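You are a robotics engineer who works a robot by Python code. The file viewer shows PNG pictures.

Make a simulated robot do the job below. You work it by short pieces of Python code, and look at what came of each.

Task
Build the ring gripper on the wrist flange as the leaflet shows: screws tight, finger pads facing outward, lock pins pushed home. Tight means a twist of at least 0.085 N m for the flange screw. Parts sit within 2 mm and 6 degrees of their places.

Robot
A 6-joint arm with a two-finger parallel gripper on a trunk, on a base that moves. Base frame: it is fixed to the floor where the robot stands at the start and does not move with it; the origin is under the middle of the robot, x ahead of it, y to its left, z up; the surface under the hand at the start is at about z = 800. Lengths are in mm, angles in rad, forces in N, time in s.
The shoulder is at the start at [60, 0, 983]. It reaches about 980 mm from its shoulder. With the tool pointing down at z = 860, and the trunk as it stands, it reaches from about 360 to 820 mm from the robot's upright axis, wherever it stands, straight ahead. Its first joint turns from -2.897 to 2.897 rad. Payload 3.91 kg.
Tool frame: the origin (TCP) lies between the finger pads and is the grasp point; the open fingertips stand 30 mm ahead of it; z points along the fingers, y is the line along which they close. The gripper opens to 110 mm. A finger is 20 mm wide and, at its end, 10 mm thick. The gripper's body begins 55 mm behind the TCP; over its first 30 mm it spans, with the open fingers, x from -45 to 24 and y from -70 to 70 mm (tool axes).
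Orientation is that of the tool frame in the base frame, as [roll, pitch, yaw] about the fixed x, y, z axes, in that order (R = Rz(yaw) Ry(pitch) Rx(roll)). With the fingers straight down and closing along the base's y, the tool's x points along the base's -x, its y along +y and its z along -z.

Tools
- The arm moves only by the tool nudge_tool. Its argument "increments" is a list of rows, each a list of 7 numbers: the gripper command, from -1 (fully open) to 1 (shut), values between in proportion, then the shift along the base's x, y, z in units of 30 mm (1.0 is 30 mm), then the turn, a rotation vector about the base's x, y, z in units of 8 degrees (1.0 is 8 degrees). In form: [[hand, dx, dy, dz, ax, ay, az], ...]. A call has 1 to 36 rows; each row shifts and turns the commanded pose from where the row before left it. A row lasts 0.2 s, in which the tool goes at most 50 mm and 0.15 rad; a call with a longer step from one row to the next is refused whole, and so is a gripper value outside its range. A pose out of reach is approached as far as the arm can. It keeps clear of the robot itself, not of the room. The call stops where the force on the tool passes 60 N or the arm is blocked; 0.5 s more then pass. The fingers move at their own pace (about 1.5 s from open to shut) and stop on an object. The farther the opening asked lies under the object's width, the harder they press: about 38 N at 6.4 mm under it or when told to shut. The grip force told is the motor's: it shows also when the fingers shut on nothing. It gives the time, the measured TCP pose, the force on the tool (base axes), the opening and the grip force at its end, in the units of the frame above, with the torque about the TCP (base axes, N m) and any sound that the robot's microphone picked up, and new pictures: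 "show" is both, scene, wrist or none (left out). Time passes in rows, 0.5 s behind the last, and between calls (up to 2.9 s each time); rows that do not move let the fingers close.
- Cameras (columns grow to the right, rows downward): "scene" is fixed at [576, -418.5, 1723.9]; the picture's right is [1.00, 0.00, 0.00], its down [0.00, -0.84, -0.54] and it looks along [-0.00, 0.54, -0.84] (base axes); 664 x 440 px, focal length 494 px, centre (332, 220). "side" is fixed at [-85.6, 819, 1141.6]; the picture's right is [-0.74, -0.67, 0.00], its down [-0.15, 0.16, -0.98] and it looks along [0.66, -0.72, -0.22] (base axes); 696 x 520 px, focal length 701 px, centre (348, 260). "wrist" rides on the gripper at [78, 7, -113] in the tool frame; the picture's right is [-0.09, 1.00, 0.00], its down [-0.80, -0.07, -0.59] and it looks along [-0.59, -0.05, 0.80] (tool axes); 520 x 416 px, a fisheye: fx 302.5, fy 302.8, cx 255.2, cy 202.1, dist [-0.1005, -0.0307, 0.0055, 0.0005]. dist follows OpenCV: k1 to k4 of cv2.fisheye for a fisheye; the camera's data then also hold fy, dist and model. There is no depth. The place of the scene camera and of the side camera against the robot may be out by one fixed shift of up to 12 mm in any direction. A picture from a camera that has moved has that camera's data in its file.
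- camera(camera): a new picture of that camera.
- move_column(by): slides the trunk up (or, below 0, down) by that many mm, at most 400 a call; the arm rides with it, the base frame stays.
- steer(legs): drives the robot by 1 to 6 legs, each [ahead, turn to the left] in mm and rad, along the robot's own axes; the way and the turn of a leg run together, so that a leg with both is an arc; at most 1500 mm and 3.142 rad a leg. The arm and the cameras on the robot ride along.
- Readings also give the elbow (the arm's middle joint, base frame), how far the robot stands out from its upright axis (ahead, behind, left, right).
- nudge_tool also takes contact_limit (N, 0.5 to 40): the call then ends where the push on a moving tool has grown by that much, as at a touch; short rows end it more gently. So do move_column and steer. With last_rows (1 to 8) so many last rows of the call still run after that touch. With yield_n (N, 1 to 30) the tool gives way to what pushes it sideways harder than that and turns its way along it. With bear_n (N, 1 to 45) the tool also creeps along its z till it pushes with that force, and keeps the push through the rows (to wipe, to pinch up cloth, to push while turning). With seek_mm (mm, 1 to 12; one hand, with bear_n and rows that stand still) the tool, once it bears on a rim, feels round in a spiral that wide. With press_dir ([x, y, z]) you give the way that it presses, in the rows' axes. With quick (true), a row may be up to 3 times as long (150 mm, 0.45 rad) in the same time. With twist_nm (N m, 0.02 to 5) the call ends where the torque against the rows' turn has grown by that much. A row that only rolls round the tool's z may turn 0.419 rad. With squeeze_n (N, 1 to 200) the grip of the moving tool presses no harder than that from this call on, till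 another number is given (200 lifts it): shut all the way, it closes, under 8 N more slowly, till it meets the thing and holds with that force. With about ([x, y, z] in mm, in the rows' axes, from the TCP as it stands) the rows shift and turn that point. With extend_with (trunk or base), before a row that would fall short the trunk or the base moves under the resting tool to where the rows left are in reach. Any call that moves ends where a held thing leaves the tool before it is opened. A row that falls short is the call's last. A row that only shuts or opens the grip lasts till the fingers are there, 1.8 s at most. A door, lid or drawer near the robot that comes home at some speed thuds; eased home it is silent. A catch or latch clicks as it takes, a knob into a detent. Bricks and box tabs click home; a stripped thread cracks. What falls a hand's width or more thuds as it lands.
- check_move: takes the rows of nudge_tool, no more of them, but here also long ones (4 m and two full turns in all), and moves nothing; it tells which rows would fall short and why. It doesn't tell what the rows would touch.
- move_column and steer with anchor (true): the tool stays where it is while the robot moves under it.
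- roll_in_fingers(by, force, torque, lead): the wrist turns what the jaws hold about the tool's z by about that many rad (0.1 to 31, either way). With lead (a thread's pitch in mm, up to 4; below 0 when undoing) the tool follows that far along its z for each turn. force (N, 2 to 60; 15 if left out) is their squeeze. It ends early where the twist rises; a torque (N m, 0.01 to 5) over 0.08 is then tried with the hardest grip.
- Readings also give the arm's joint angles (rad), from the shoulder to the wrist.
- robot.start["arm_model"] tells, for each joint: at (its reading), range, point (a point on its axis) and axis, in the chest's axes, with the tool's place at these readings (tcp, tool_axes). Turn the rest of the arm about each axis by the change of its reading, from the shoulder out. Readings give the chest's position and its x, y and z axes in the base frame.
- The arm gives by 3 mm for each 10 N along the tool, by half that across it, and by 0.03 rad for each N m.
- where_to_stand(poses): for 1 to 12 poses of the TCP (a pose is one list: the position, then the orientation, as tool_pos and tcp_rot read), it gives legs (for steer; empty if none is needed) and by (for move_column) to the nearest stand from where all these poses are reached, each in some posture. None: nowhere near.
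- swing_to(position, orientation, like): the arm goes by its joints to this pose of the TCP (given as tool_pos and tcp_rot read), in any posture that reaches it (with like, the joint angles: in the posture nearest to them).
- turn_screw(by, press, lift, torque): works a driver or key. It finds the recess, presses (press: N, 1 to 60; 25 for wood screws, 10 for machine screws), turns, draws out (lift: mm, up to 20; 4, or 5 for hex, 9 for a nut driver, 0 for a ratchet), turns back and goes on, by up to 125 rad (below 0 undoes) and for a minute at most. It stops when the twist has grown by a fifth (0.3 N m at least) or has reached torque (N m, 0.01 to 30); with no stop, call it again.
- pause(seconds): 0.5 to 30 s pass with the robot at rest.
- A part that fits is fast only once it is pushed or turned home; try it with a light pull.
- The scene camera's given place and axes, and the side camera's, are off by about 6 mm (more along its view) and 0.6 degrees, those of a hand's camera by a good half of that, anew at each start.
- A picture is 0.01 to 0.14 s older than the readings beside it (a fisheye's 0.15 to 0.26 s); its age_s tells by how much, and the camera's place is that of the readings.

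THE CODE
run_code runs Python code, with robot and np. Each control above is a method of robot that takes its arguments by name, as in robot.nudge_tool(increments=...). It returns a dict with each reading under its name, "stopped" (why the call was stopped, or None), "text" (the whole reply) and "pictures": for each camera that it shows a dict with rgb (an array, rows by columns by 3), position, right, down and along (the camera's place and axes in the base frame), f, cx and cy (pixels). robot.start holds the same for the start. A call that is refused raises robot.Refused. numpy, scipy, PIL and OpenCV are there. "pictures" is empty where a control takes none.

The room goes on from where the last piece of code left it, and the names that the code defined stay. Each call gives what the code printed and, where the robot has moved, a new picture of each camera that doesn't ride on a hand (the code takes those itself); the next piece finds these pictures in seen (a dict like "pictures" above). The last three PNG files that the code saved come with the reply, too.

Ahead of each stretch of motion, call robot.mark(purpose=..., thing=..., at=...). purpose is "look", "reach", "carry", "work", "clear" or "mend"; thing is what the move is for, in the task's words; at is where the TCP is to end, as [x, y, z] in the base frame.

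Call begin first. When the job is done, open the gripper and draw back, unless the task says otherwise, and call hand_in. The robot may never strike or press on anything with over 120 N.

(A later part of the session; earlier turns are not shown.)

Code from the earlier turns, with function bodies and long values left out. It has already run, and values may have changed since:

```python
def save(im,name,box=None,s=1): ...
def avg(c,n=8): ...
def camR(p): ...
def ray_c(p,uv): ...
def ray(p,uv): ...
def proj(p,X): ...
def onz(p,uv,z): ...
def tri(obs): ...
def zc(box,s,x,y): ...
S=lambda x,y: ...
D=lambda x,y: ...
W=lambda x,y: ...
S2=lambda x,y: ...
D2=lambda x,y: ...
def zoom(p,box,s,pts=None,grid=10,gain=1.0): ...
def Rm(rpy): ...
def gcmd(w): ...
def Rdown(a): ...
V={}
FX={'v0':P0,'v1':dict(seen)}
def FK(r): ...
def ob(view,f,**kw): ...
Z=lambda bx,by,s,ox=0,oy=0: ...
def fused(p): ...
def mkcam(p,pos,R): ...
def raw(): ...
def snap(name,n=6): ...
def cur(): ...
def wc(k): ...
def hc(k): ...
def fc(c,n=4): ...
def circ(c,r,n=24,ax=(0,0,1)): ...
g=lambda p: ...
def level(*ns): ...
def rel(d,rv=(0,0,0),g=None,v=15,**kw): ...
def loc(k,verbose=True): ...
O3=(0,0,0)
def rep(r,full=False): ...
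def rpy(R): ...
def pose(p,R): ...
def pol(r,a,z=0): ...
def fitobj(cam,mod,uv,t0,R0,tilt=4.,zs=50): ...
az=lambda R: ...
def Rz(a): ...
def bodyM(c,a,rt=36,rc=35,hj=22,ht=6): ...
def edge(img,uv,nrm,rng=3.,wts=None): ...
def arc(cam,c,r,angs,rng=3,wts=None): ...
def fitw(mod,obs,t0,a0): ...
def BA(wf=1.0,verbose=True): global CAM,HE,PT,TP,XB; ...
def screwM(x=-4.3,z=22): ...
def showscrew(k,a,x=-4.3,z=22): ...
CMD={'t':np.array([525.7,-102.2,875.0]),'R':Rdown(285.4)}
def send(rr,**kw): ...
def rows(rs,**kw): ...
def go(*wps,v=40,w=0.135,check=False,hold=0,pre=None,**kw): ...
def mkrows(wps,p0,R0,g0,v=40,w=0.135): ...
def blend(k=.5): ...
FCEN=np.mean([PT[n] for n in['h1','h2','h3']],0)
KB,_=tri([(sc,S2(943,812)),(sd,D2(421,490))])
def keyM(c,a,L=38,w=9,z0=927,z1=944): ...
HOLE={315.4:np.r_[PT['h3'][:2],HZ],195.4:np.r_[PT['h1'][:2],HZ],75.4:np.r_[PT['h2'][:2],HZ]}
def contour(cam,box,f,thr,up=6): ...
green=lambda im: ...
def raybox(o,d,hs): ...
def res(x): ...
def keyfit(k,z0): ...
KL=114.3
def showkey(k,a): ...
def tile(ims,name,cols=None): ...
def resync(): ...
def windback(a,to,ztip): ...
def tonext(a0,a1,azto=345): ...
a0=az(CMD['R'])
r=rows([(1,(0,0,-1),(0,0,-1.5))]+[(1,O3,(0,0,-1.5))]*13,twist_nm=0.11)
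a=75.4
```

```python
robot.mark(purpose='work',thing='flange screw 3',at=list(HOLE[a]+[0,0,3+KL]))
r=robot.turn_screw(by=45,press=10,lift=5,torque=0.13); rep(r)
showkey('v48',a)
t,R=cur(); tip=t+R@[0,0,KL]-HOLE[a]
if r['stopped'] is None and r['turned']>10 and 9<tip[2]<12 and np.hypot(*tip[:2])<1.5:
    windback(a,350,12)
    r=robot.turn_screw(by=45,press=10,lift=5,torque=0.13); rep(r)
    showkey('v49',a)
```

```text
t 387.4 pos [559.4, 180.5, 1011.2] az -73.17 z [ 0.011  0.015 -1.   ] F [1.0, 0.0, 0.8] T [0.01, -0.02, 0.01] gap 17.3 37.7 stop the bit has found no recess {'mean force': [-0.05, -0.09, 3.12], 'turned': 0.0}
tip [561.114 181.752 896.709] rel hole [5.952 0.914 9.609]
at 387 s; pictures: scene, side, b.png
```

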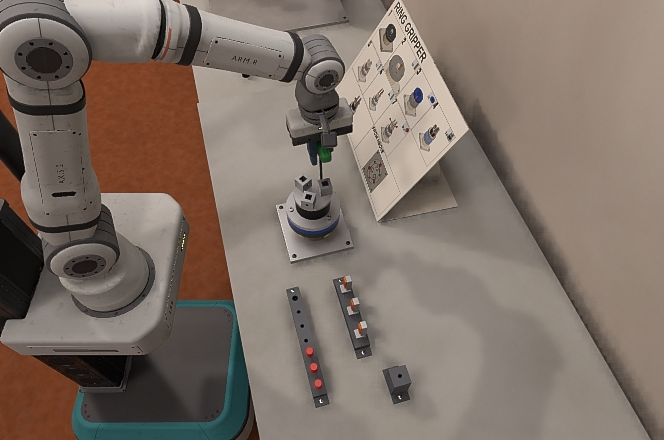

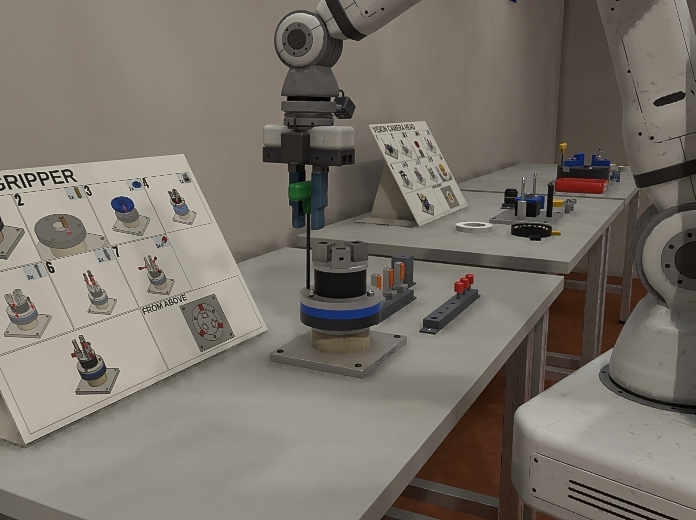

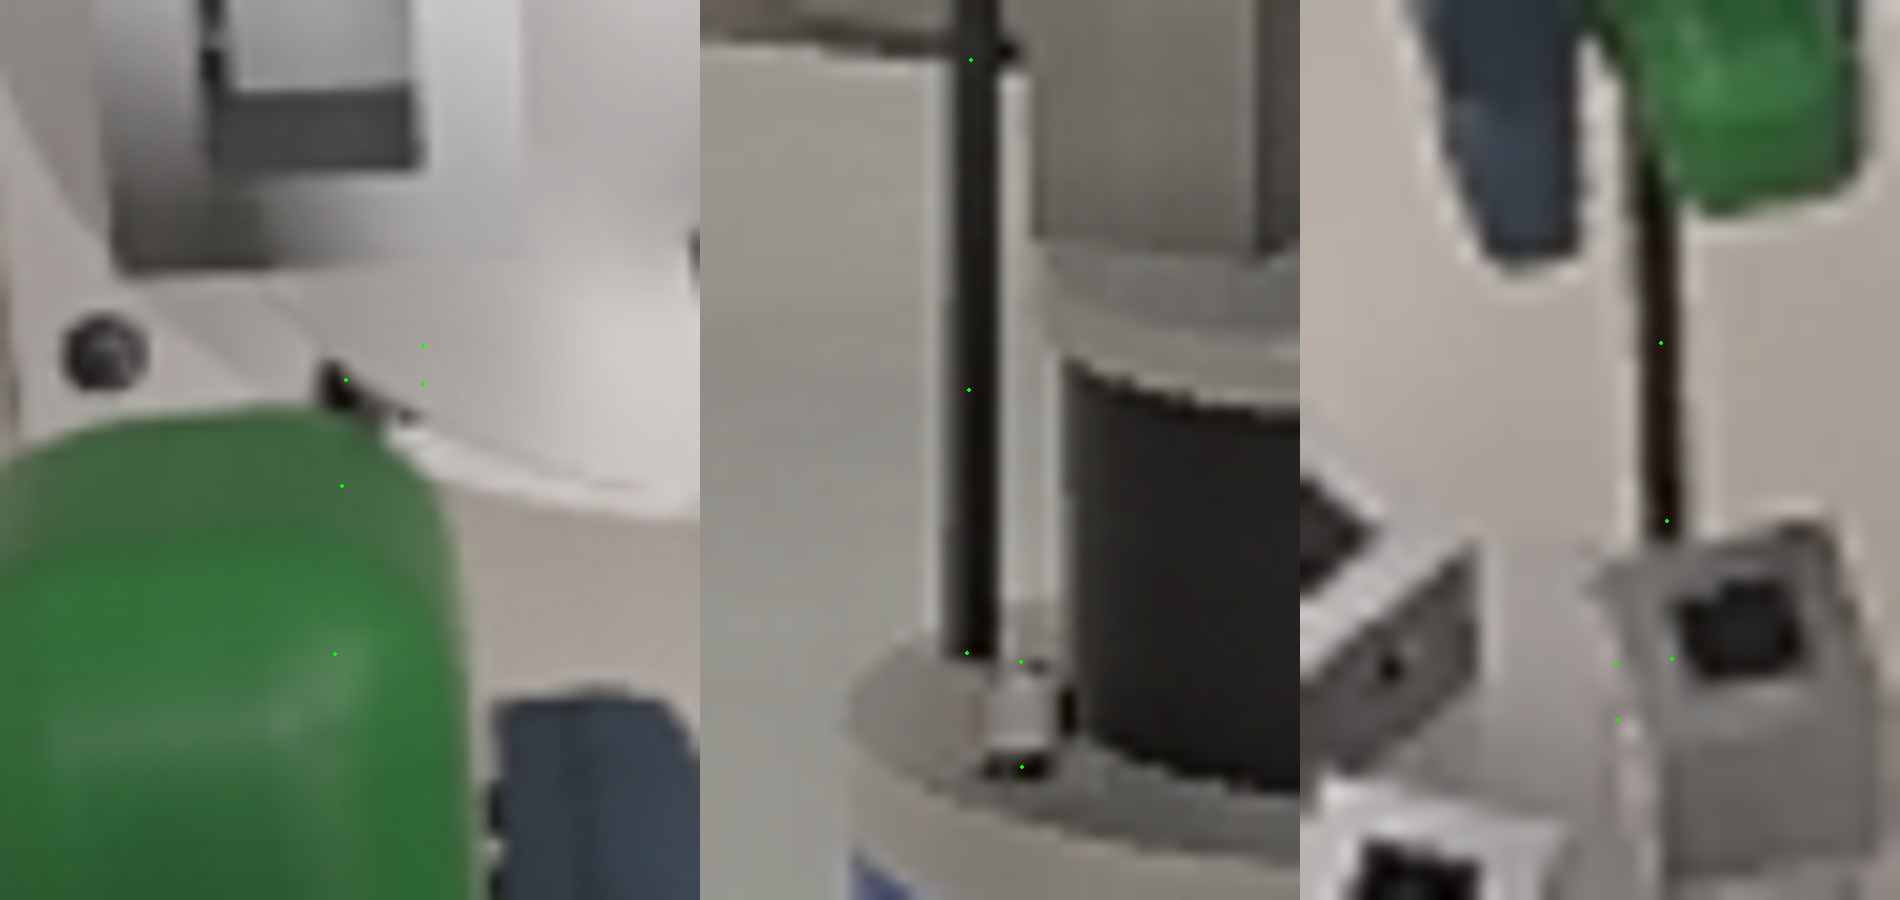

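```python
robot.mark(purpose='mend',thing='flange screw 3',at=list(HOLE[a]+[0,0,15+KL]))
resync(); t=CMD['t'].copy()
go((t+[0,0,6],None),(HOLE[a]+[0,0.1,15+KL],Rdown(328)),v=8,hold=2)
showkey('v50',a); keyfit('v50',-19.7)
```

```text
t 389.7 pos [553.7, 181.5, 1015.2] az -31.97 z [ 0.001 -0.    -1.   ] F [0.5, 0.1, -0.7] T [0.0, 0.04, -0.03] gap 17.3 38.1 stop None {'mean force': [0.12, 0.04, -0.29], "joints allow a turn about the tool's z of": [5.061, -0.698]}
   fused [ 554.54  181.49 1015.78] - cmd [-0.62  0.55 -0.62] [ 0.9 -0.9  0.2]
tip [554.636 181.596 901.485] rel hole [-0.526  0.758 14.385]
key in tool [-0.23   0.279 -0.386] 0.22441004979701695
at 390 s; pictures: scene, side, b.png
```

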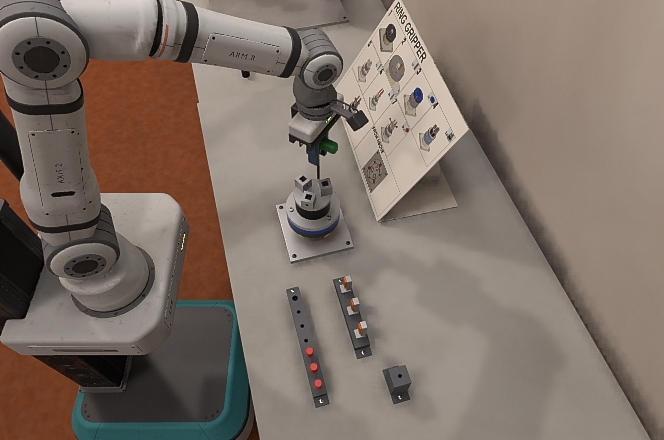

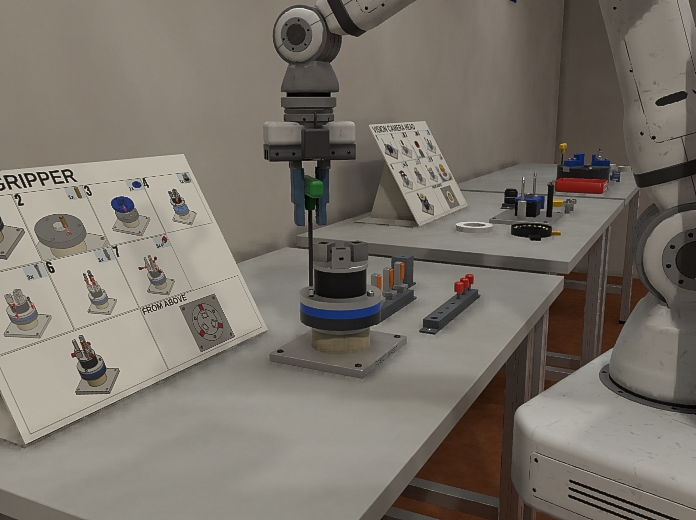

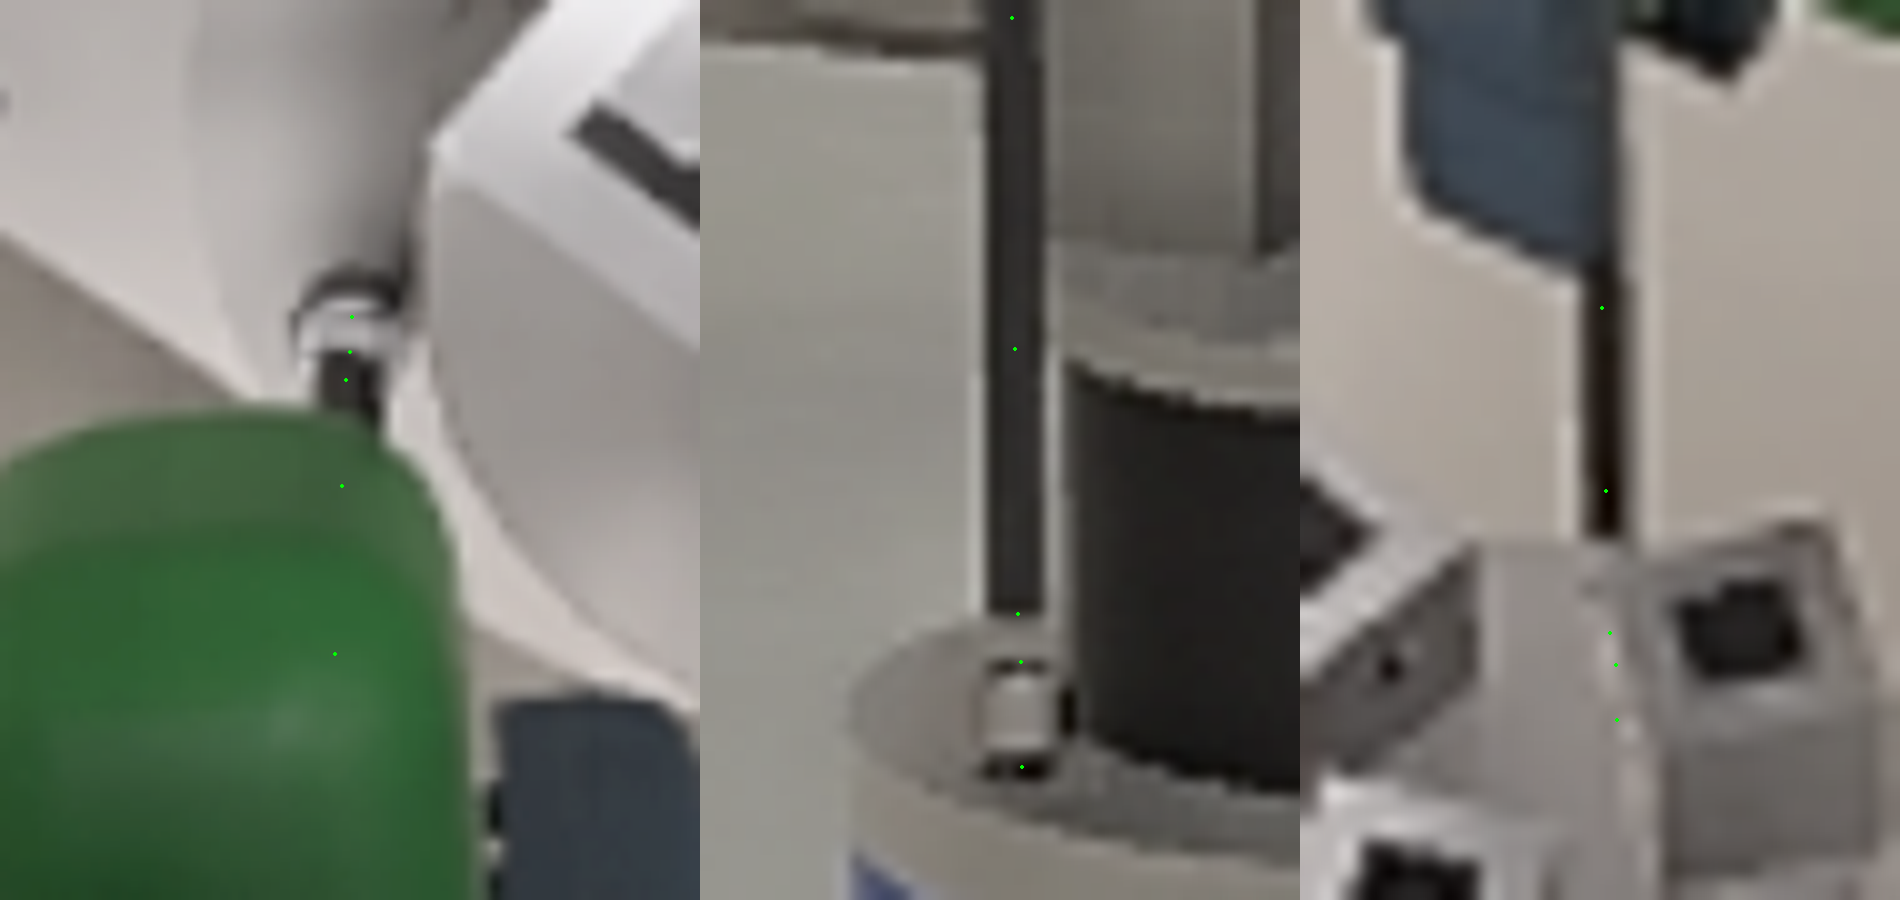

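```python
robot.mark(purpose='work',thing='flange screw 3',at=list(HOLE[a]+[0,0,3+KL]))
rows([(1,(0.5,-0.7,-0.5))])
r=robot.turn_screw(by=45,press=10,lift=5,torque=0.13); rep(r)
showkey('v51',a)
t,R=cur(); tip=t+R@[0,0,KL]-HOLE[a]
if r['stopped'] is None and r['turned']>8 and 9<tip[2]<12 and np.hypot(*tip[:2])<1.5:
    windback(a,350,12.3)
    r=robot.turn_screw(by=45,press=10,lift=5,torque=0.13); rep(r)
    showkey('v52',a)
```

```text
t 390.2 pos [554.9, 180.1, 1015.1] az -31.97 z [ 0.001 -0.    -1.   ] F [-0.2, 0.3, -1.4] T [0.0, -0.02, 0.03] gap 17.3 37.9 stop None {"joints allow a turn about the tool's z of": [5.061, -0.698]}
   fused [ 554.77  180.54 1015.32] - cmd [-0.89  0.31 -0.58] [0.7 0.1 0.4]
t 439.9 pos [555.6, 180.4, 1011.3] az 70.82 z [-0.004 -0.008 -1.   ] F [1.2, 0.1, -1.5] T [-0.05, 0.01, 0.05] gap 17.3 37.9 stop None {'turned': 11.729}
tip [554.822 180.202 897.331] rel hole [-0.34  -0.636 10.231]
[-0.023 -0.355  2.074] [ 0.497 -0.182  0.   ]
t 443.2 pos [555.1, 179.6, 1013.1] az -9.91 z [ 0.004 -0.001 -1.   ] F [0.2, -0.7, -0.3] T [0.01, -0.03, 0.0] gap 17.3 37.8 stop None {"joints allow a turn about the tool's z of": [5.585, -0.349]}
   fused [ 554.49  180.18 1013.67] - cmd [-0.67 -0.66 -0.03] [-0.6 -3.5  1.7]
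t 486.2 pos [554.7, 180.6, 1003.6] az 121.47 z [ 0.004 -0.008 -1.   ] F [-0.5, -1.1, 1.4] T [-0.01, 0.02, 0.02] gap 17.3 38.2 stop the twist has grown {'turned': 9.913}
tip [555.2   180.326 889.189] rel hole [ 0.038 -0.511  2.089]
at 486 s; pictures: scene, side, b.png
```

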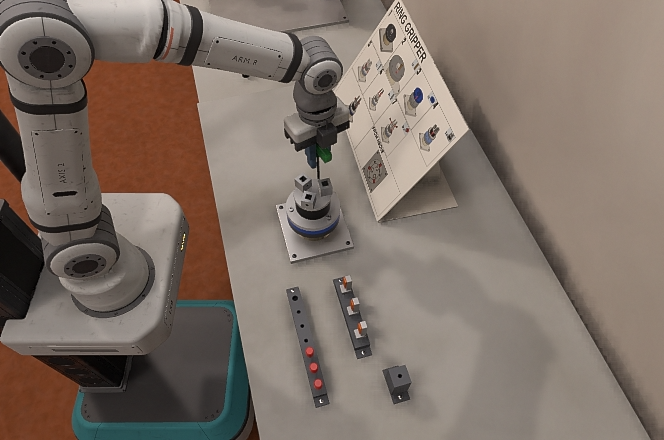

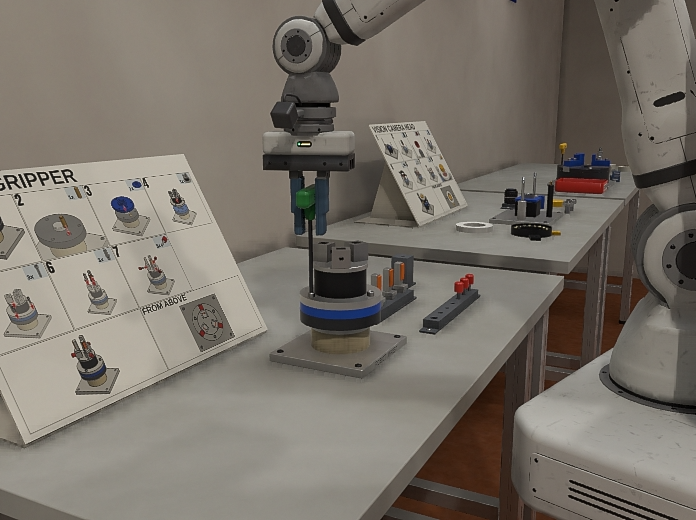

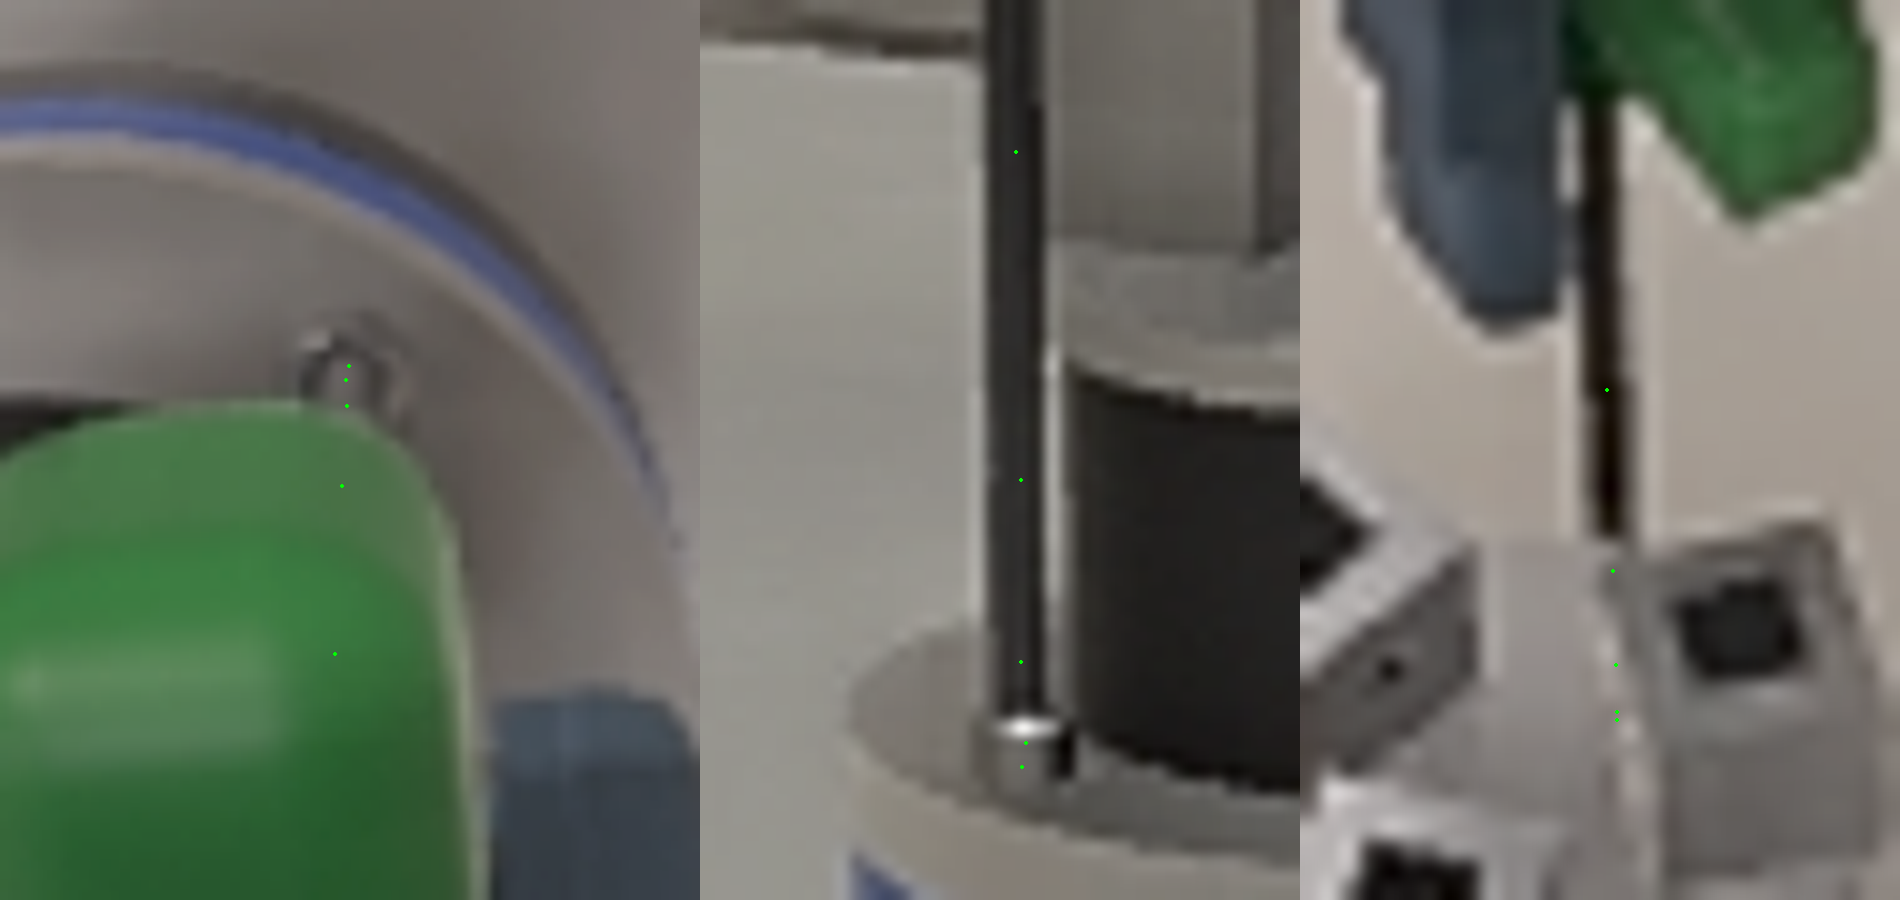

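```python
resync(); a0=az(CMD['R'])
r=rows([(1,(0,0,-1),(0,0,-1.5))]+[(1,O3,(0,0,-1.5))]*13,twist_nm=0.11)
print('turned deg',a0-az(cur()[1]))
assert r['stopped'] and 'torque' in r['stopped']
resync(); t=CMD['t'].copy()
KH=np.array([700.1,-203.8,917.0])
robot.mark(purpose='carry',thing='hex key',at=list(KH))
C=np.r_[FCEN[:2],1024]
rr=[[1,0,0,0.5/30,0,0,2/8],[1,0,0,4/30,0,0,0],[1,0,0,9.5/30,0,0,0]]
rr+=mkrows([(C+pol(66,58),Rdown(119)),(C+pol(80,20),Rdown(116)),(KH+[-4,18,92],Rdown(106)),(KH+[0,0,61],Rdown(105.6))],t+[0,0,14],Rz(2)@CMD['R'],1,40,.14)+[[1,0,0,0,0,0,0]]*3
send(rr)
snap('v53'); c=wc('v53'); t,R=cur(); s=fc('side'); sc=fc('scene'); keyfit('v53',-19.7)
M=np.array([t+R@[0,0,q] for q in(60,90,KL)]+[KB]); print(M[2])
u=proj(s,KB)[0].astype(int); v=proj(sc,KB)[0].astype(int); b1=(u[0]-20,u[1]-45,u[0]+20,u[1]+15); b2=(v[0]-15,v[1]-30,v[0]+15,v[1]+15)
tile([zoom(c,(215,70,285,160),10,proj(c,M),gain=1.5),zoom(s,b1,15,proj(s,M),gain=1.3),zoom(sc,b2,20,proj(sc,M),gain=1.3)],'b.png')
tile([zoom(s,(295,235,390,330),9,None,gain=1.3),zoom(FX['loose']['side'],(295,235,390,330),9,None,gain=1.3)],'a.png'); FX['tight']={'side':s}
```

```text
t 488.6 pos [555.2, 180.7, 1003.5] az 109.66 z [-0.    -0.011 -1.   ] F [0.9, -0.4, 0.5] T [0.0, 0.0, 0.01] gap 17.3 37.7 stop stopped in row 10: the torque grew by the amount asked; the commanded pose is now the measured one {"joints allow a turn about the tool's z of": [1.222, -4.538]}
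   fused [ 555.35  181.27 1003.14] - cmd [ 0.59 -0.05  0.65] [-0.8  3.1 56.4]
turned deg 11.763960618970358
t 492.8 pos [698.8, -204.4, 977.1] az 105.31 z [ 0.003  0.003 -1.   ] F [-0.2, -0.2, 0.1] T [0.02, 0.02, 0.01] gap 17.3 37.9 stop None {'mean force': [-0.02, 0.08, -0.41], "joints allow a turn about the tool's z of": [1.92, -3.84]}
   fused [ 699.54 -204.56  977.6 ] - cmd [-0.56 -0.76 -0.4 ] [ 3.8 -1.5 -5.2]
key in tool [-0.275 -0.372  0.198] 0.15699152303863917
[ 699.722 -204.125  863.297]
at 493 s; pictures: scene, side, b.png, a.png
```

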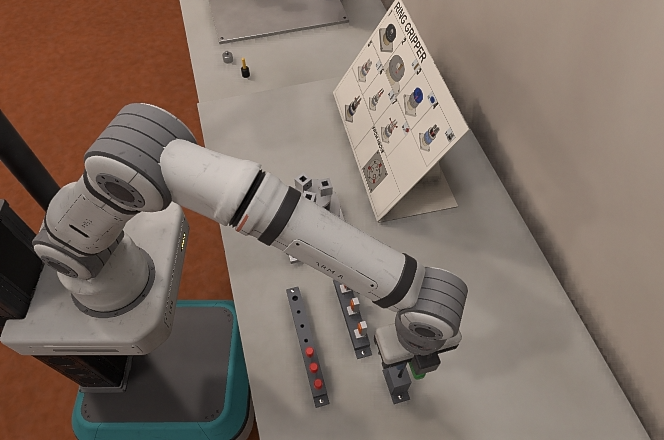

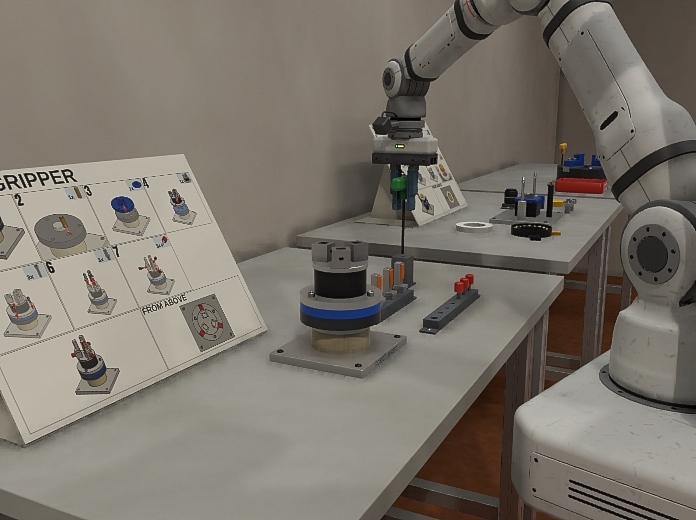

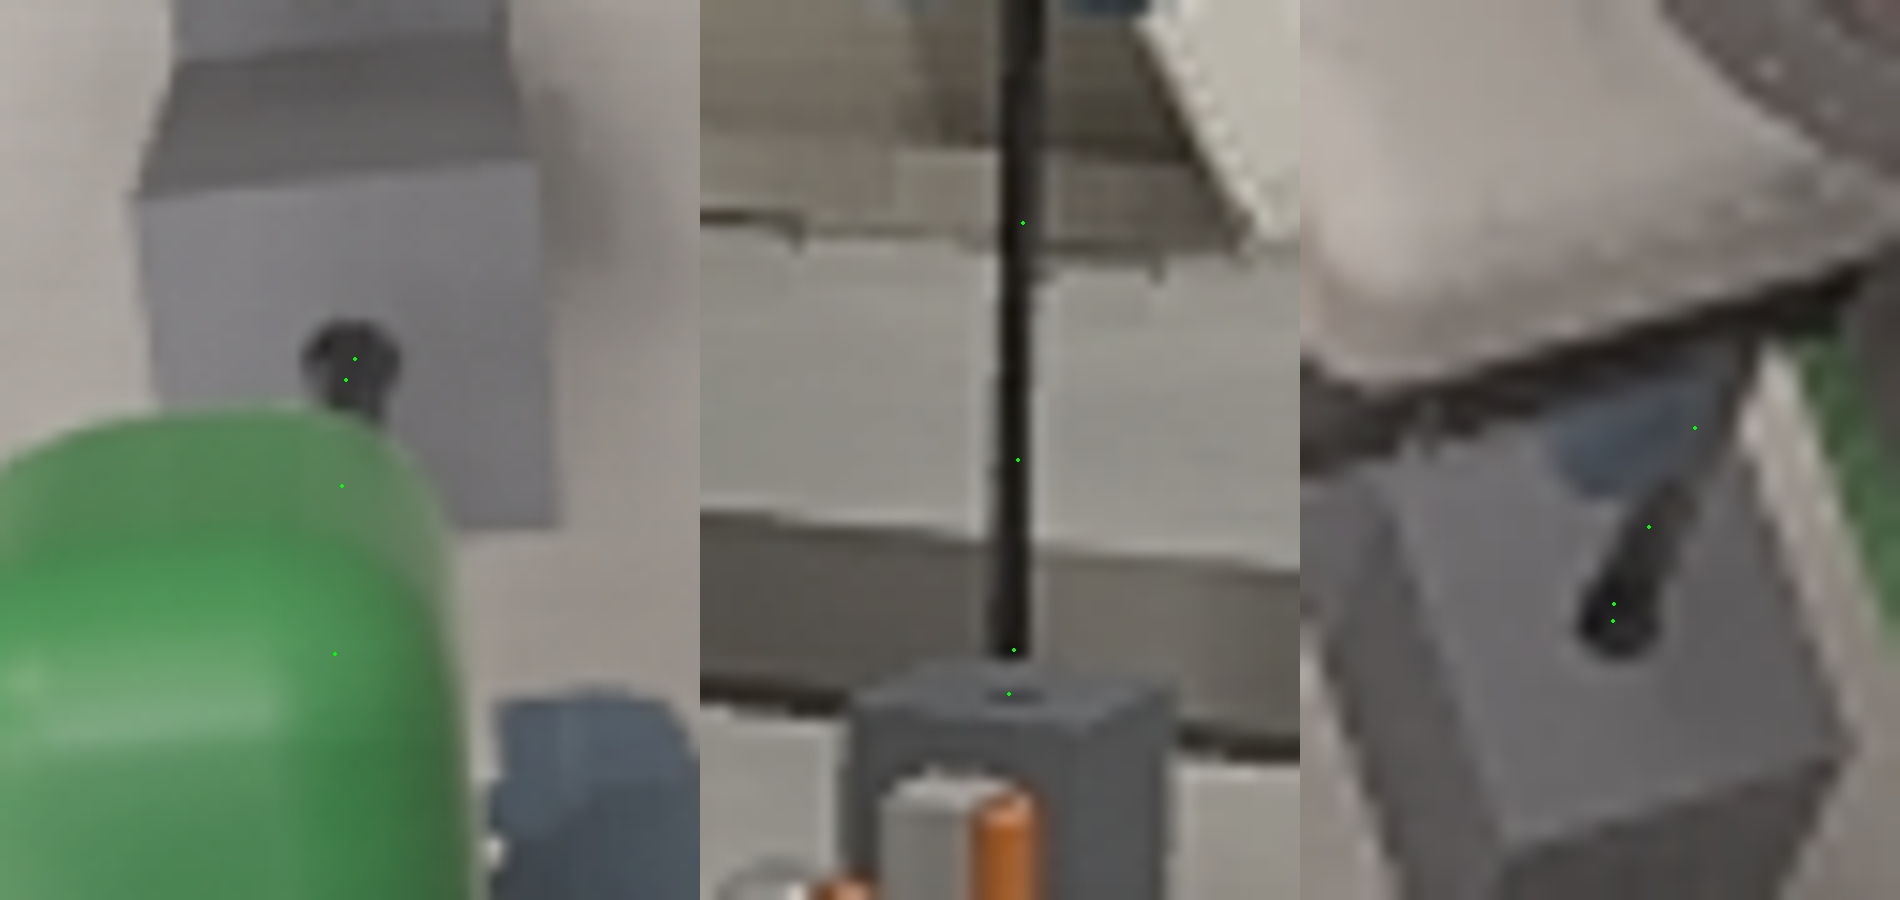

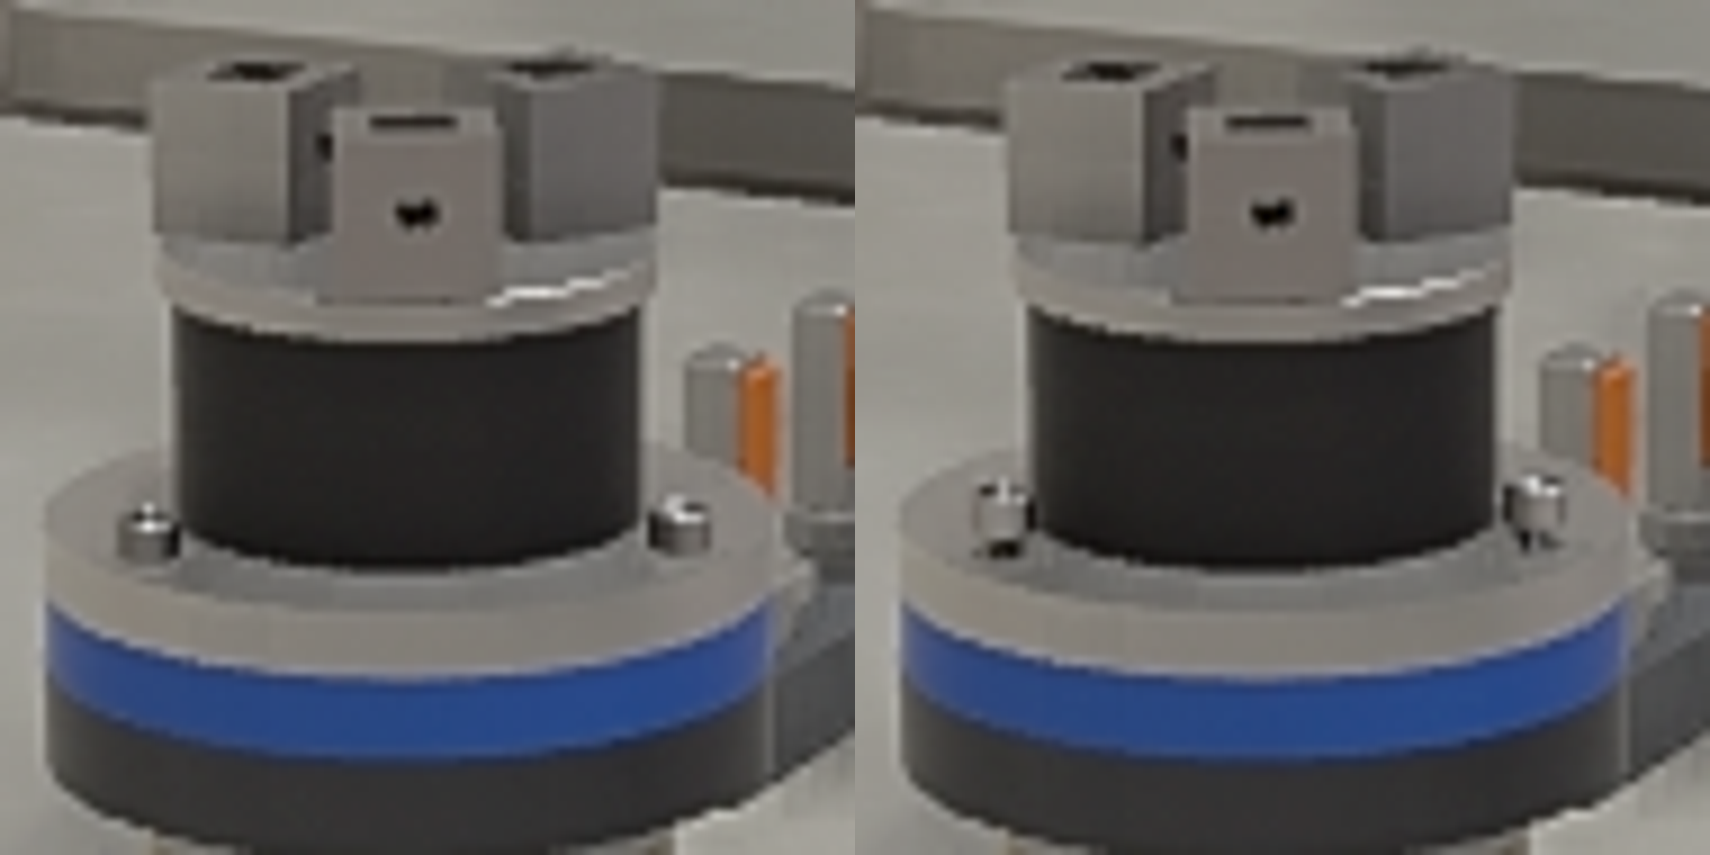

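```python
r=rows([(1,(0,0,-4))]*3+[(1,(0,0,-5))]*9+[(1,(0,0,-2.5))]*3,contact_limit=5)
print(cur()[0])
# measure the fingers in their rack from earlier pictures
tile([zoom(V['v3'],(370,110,470,230),8,None,gain=1.2),zoom(V['v33'],(370,70,470,225),7,None,gain=1.2)],'a.png')
tile([zoom(V['v24'],(20,30,150,245),6,None,gain=1.2),zoom(V['v9'],(250,150,310,240),12,None,gain=1.2)],'b.png')
tile([zoom(V['v23'],(60,155,140,245),12,None,gain=1.0),zoom(CAM['side'],(362,252,422,322),15,None,gain=1.3)],'c.png')
```

```text
t 496.5 pos [701.7, -204.8, 917.6] az 105.37 z [-0.     0.004 -1.   ] F [-0.6, -0.9, 0.9] T [-0.05, 0.08, -0.01] gap 17.3 38.2 stop stopped in row 15: the force on the tool changed by as much as was asked; the commanded pose now lies on the row's line, as far along as the tool got {"joints allow a turn about the tool's z of": [1.92, -3.84]}
   fused [ 700.91 -204.31  917.28] - cmd [ 0.81 -0.51  0.  ] [ 3.1  1.  -5.1]
[ 700.907 -204.313  917.278]
at 497 s; pictures: scene, side, a.png, b.png, c.png
```

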